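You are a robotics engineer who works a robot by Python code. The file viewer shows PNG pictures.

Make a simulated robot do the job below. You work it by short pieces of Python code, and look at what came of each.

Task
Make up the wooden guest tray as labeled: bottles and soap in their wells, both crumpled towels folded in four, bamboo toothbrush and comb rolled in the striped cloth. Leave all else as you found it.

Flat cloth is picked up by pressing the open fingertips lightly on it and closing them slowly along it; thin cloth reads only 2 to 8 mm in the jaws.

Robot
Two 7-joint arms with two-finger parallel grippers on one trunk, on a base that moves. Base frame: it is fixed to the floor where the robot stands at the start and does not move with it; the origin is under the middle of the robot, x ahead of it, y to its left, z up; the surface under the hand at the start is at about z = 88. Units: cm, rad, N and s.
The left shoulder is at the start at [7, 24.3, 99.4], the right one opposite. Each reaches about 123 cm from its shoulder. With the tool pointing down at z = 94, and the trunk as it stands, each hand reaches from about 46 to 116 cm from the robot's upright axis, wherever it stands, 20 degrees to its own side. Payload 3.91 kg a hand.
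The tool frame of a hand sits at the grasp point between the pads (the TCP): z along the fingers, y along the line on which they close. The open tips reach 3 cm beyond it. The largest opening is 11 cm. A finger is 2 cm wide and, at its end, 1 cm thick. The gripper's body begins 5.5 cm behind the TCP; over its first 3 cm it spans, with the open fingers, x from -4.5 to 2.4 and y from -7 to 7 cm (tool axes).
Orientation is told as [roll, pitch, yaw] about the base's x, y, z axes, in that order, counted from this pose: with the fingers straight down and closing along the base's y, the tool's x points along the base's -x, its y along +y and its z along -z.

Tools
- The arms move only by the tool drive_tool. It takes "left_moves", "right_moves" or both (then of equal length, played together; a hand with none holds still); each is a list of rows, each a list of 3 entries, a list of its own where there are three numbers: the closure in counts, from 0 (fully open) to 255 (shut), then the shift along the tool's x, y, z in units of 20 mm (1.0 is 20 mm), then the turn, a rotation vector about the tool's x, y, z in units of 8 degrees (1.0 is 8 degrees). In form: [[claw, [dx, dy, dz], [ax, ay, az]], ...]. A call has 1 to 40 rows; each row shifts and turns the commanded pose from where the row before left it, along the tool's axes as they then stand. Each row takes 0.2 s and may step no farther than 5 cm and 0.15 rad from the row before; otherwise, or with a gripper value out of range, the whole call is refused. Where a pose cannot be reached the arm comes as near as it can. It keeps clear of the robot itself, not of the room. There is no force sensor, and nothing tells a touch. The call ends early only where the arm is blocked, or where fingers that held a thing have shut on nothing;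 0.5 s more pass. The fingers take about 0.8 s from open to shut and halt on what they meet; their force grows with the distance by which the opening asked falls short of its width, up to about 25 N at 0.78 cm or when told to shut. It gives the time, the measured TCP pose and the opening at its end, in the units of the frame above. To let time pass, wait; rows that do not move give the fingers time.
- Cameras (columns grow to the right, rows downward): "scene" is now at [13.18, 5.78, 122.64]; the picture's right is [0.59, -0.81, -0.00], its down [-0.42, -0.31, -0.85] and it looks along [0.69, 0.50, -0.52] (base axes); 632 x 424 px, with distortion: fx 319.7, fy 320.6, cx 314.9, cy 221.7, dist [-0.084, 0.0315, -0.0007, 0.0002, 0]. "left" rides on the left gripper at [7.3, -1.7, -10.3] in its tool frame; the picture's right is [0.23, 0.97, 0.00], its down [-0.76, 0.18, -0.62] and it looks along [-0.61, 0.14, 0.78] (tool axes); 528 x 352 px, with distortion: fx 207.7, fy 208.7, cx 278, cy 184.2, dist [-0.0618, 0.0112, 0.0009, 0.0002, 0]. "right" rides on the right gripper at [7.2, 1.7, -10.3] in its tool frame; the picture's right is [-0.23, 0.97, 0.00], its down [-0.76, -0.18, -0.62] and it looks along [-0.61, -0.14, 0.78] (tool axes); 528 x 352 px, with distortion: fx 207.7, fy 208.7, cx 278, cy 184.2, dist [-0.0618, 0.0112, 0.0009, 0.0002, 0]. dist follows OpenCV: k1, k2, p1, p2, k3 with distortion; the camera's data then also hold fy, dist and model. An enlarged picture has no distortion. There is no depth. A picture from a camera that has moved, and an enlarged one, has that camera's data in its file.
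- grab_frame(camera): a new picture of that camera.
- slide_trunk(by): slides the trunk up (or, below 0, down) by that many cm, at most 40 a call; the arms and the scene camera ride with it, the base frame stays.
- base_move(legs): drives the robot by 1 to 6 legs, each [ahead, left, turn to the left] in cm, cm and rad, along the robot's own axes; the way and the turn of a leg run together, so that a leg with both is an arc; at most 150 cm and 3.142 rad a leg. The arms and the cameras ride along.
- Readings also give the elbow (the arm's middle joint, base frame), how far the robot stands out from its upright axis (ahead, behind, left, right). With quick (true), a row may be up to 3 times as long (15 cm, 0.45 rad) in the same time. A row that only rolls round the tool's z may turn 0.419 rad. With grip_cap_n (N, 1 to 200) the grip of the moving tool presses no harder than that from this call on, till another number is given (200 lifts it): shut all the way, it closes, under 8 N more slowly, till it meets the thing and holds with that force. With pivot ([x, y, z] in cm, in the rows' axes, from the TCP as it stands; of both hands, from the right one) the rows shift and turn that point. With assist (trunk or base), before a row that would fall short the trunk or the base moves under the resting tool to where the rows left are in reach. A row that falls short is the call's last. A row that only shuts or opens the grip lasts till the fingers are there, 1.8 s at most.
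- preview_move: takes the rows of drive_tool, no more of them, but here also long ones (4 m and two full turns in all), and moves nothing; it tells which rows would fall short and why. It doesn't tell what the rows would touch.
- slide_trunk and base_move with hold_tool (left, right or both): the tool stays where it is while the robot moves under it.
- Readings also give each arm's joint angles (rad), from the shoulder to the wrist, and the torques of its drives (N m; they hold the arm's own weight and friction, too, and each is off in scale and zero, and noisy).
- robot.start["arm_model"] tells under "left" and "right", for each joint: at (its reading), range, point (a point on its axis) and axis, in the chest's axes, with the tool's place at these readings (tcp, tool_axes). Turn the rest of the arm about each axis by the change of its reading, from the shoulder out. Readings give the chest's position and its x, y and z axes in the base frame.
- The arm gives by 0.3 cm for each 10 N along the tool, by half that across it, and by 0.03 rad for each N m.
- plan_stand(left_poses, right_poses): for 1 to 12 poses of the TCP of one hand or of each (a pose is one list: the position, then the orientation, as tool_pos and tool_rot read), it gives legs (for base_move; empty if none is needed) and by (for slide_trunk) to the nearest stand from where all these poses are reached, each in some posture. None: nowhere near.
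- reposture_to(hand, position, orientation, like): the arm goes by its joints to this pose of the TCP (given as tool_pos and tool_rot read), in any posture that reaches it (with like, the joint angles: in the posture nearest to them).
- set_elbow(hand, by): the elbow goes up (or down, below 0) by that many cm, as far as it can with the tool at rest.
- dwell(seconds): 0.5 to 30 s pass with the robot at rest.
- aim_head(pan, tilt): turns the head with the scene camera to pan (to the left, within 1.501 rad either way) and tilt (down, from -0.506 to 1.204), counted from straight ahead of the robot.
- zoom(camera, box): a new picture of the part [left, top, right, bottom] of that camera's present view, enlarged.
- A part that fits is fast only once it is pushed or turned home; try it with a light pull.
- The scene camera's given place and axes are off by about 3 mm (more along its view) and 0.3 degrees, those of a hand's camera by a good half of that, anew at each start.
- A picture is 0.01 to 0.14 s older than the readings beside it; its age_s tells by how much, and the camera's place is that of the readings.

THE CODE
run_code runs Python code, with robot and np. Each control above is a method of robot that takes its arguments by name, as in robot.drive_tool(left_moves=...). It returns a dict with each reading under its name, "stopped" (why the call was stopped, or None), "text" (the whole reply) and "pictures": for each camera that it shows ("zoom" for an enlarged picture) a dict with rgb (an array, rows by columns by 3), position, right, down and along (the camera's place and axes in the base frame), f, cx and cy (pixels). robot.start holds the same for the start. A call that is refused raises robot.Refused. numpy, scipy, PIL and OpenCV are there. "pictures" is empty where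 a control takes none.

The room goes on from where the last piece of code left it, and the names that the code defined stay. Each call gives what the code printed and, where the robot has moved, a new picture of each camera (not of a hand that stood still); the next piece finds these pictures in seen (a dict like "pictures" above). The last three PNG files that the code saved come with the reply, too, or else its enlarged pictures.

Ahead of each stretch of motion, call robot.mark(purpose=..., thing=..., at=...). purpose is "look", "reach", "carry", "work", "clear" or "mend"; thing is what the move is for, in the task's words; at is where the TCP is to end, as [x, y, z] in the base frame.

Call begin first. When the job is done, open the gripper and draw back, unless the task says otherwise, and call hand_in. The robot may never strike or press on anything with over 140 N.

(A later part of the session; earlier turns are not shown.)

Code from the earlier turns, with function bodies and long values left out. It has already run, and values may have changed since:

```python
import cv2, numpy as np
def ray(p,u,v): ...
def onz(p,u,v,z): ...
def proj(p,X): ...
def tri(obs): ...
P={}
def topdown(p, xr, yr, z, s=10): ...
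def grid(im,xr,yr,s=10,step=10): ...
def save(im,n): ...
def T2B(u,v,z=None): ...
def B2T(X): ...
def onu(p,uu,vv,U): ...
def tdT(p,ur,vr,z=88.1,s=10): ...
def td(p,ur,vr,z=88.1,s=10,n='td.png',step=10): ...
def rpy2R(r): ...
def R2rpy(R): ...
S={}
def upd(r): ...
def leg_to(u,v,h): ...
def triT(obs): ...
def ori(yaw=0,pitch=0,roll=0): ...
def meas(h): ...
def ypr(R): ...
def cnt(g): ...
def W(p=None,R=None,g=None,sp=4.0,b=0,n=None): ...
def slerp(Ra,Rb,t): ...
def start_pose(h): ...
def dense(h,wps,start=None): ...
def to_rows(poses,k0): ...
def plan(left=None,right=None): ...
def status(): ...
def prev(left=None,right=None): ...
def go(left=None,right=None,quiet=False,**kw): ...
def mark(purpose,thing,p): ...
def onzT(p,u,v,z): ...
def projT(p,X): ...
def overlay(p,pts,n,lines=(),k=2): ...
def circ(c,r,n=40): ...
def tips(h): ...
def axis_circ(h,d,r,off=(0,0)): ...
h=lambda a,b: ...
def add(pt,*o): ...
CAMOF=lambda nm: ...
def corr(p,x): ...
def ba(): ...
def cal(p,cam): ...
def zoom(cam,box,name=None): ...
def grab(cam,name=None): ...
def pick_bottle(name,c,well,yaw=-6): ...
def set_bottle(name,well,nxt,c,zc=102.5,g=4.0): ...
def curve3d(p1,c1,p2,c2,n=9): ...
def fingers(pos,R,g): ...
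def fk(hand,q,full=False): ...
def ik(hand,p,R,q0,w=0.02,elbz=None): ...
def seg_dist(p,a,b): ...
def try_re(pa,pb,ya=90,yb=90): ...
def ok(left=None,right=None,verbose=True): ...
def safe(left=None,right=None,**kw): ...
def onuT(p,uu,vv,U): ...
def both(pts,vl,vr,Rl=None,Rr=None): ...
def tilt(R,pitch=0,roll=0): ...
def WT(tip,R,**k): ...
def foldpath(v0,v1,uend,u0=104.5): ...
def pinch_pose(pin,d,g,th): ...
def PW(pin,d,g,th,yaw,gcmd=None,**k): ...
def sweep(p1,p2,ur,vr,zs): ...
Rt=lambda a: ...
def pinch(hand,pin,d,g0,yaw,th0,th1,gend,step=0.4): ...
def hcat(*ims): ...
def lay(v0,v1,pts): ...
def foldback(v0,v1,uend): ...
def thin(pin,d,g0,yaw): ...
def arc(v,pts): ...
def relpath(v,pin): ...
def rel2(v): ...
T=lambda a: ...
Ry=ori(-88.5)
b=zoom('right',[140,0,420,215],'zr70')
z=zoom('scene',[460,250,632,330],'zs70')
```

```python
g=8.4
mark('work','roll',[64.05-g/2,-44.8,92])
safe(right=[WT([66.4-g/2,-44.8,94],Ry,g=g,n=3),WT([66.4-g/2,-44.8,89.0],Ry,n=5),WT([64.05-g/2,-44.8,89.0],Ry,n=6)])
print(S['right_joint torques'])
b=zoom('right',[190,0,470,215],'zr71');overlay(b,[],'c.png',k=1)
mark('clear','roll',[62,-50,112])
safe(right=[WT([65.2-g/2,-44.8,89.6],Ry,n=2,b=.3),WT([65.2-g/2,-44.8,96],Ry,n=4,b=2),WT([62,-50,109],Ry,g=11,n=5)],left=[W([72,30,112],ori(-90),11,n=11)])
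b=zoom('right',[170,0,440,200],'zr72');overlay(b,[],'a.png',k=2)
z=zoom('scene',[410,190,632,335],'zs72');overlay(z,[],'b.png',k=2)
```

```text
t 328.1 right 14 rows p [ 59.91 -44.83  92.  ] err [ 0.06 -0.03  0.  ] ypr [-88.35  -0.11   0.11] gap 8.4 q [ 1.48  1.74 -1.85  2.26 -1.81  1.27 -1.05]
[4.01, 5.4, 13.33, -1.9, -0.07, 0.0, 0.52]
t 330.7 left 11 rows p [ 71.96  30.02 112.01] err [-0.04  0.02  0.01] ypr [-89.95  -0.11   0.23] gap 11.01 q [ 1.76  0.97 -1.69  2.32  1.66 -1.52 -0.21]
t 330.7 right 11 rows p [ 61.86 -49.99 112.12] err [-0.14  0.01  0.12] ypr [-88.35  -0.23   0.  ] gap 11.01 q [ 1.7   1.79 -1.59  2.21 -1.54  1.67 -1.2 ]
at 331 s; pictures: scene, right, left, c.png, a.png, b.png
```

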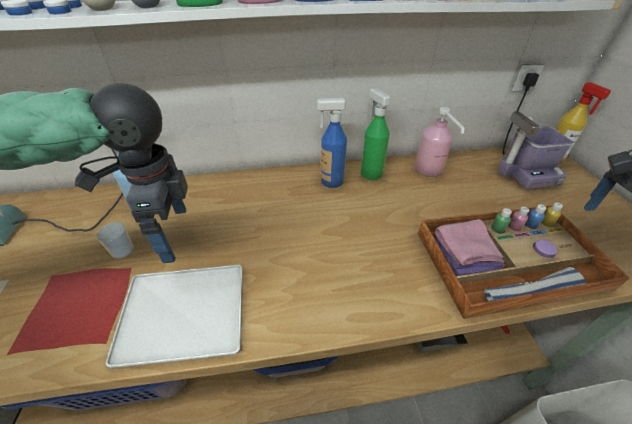

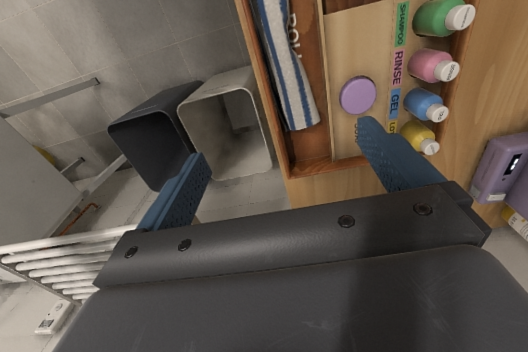

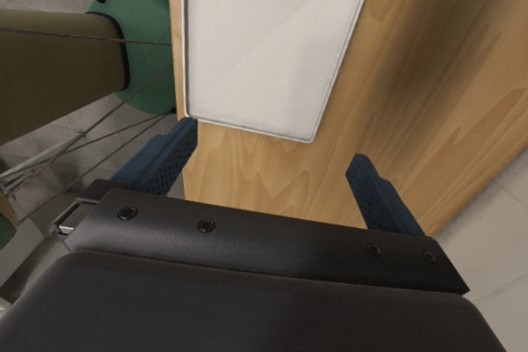

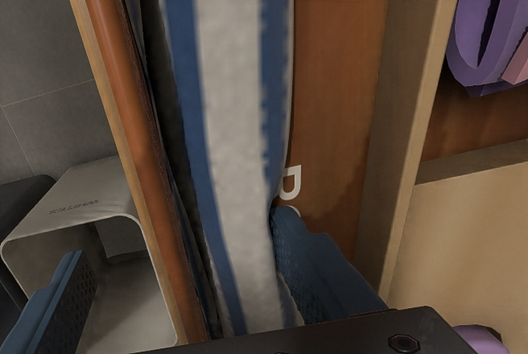

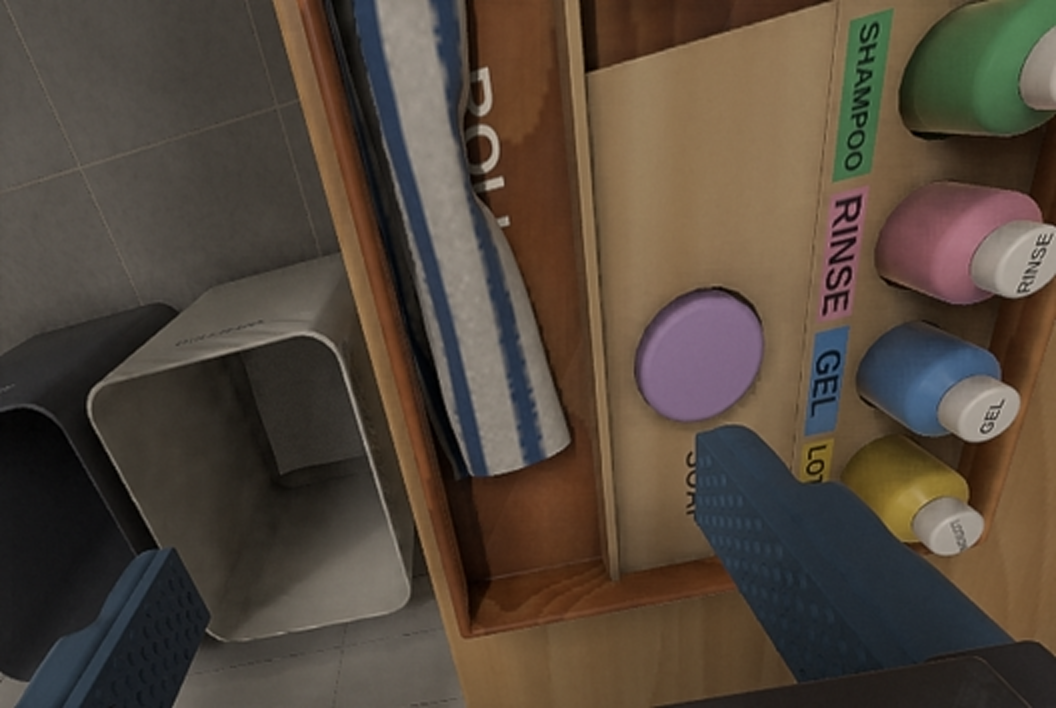

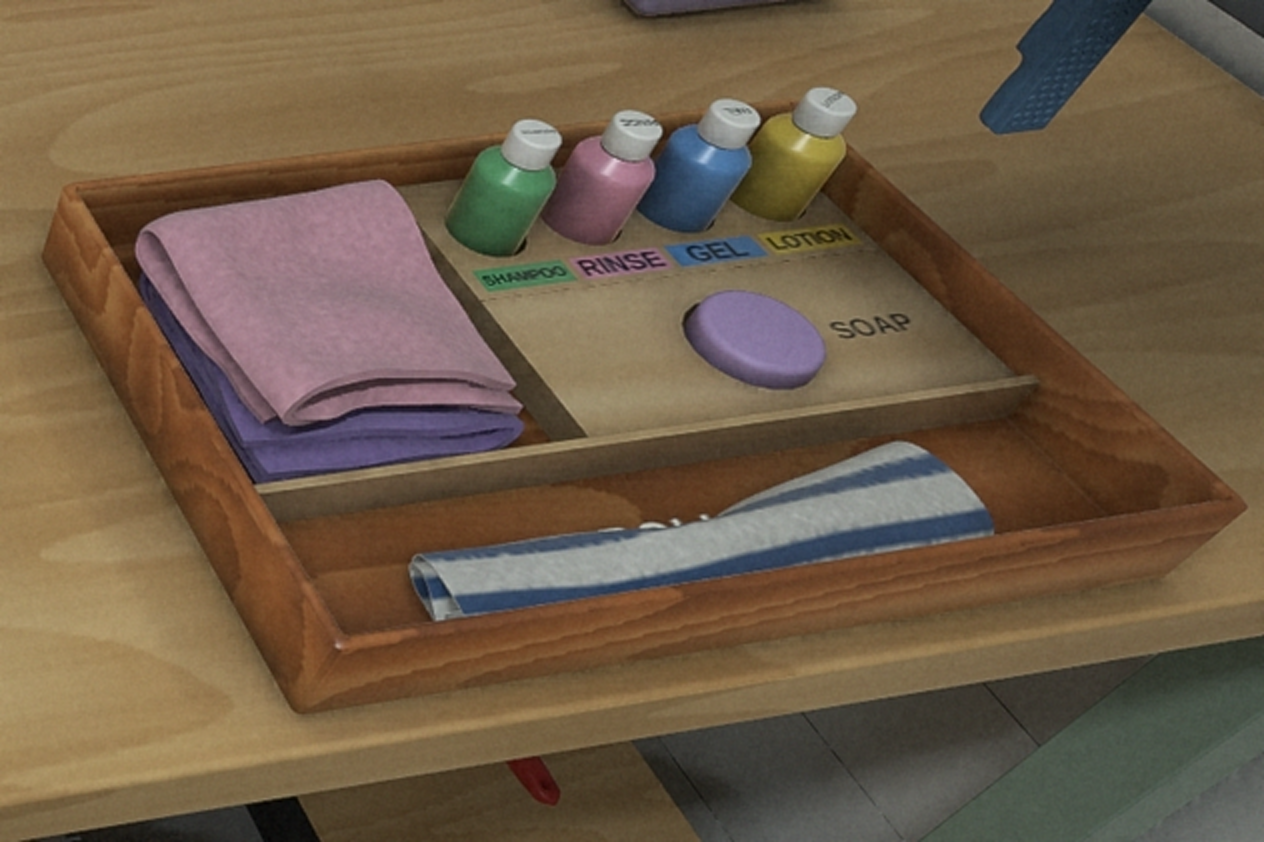

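```python
z=zoom('scene',[430,215,512,282],'zs73');overlay(z,[],'a.png',k=2)
s=grab('scene');a=tdT(cal(P['s2'],'scene'),(52,124),(-82,84),88.0,6);b=tdT(s,(52,124),(-82,84),88.0,6)
save(np.vstack([grid(a,(52,124),(-82,84),6),grid(b,(52,124),(-82,84),6)]),'b.png')
td(grab('right'),(56,72),(-66,-34),90,24,'c.png',2)
print('pink top crease-corner',onzT(P['zs72'],*h(285,418),91.9),'lower',onzT(P['zs72'],*h(262,421),90.9),'fold',onzT(P['zs72'],*h(137,245),92))
print('pink right corners',onzT(P['zs72'],*h(514,384),92.3),onzT(P['zs72'],*h(522,408),91.6),onzT(P['zs72'],*h(385,182),92.9))
```

```text
pink top crease-corner [ 70.69 -29.43  91.9 ] lower [ 71.38 -29.05  90.9 ] fold [ 81.51 -27.34  92.  ]
pink right corners [ 70.82 -39.99  92.3 ] [ 70.01 -40.18  91.6 ] [ 83.17 -40.52  92.9 ]
at 331 s; pictures: a.png, b.png, c.png
```

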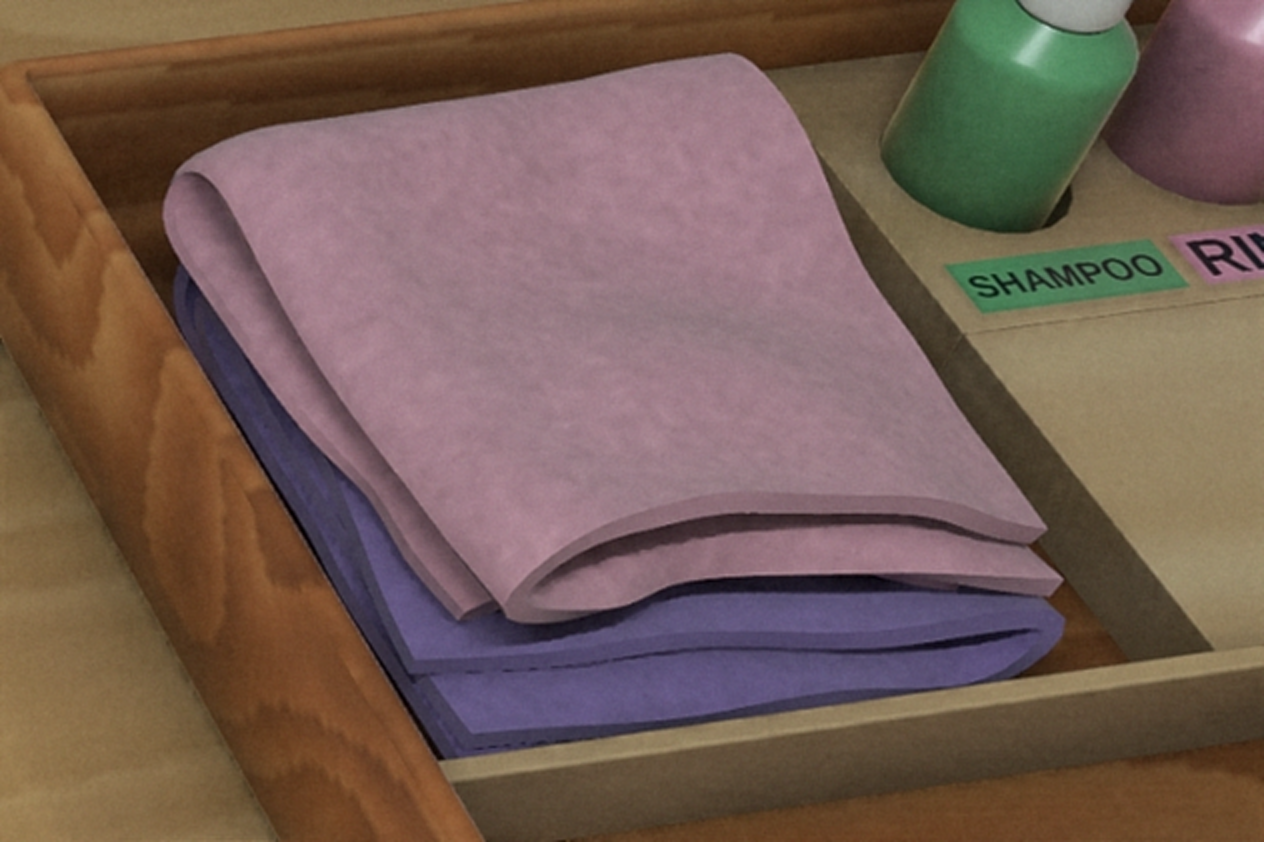

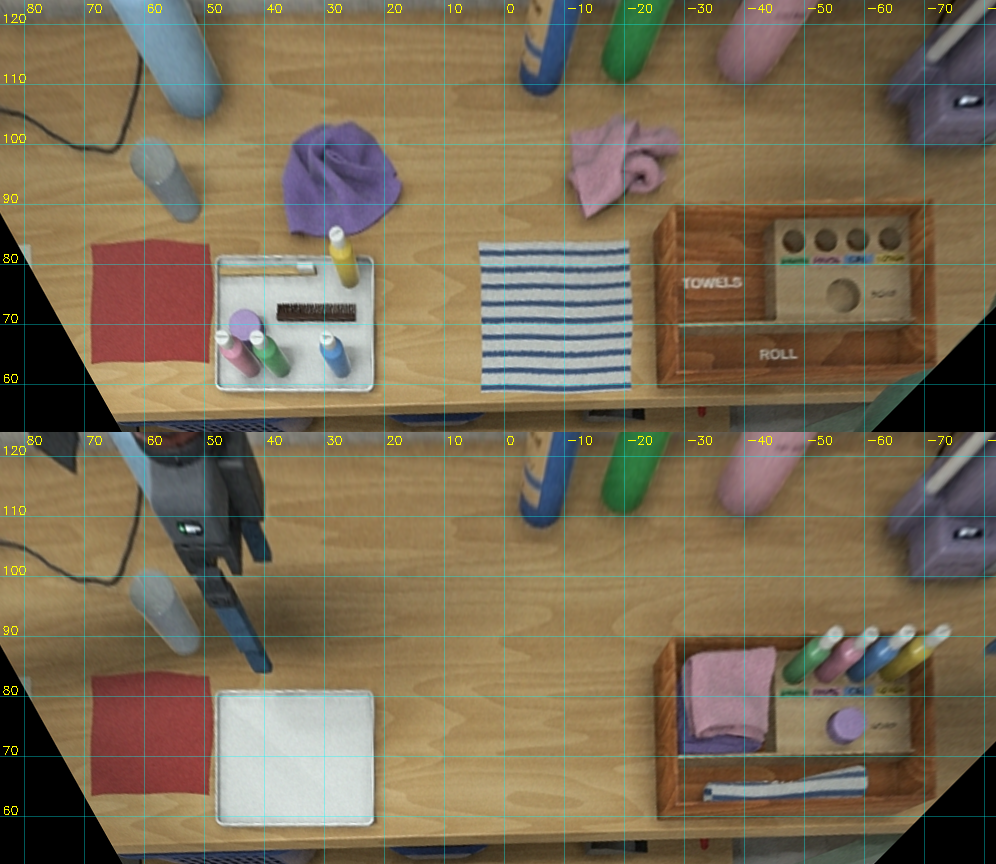

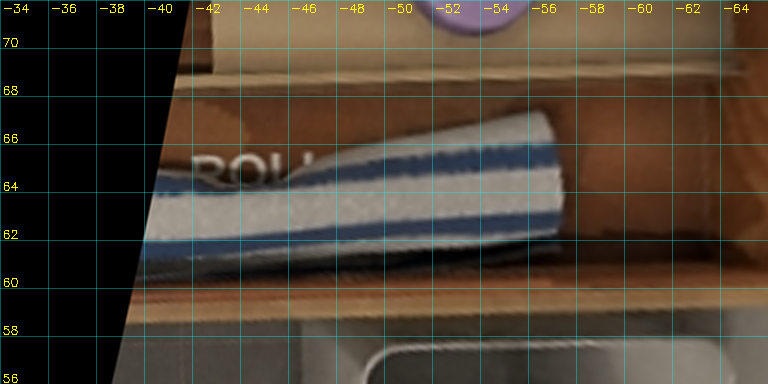

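Request:
hand_in()

```text
Handed in.
```

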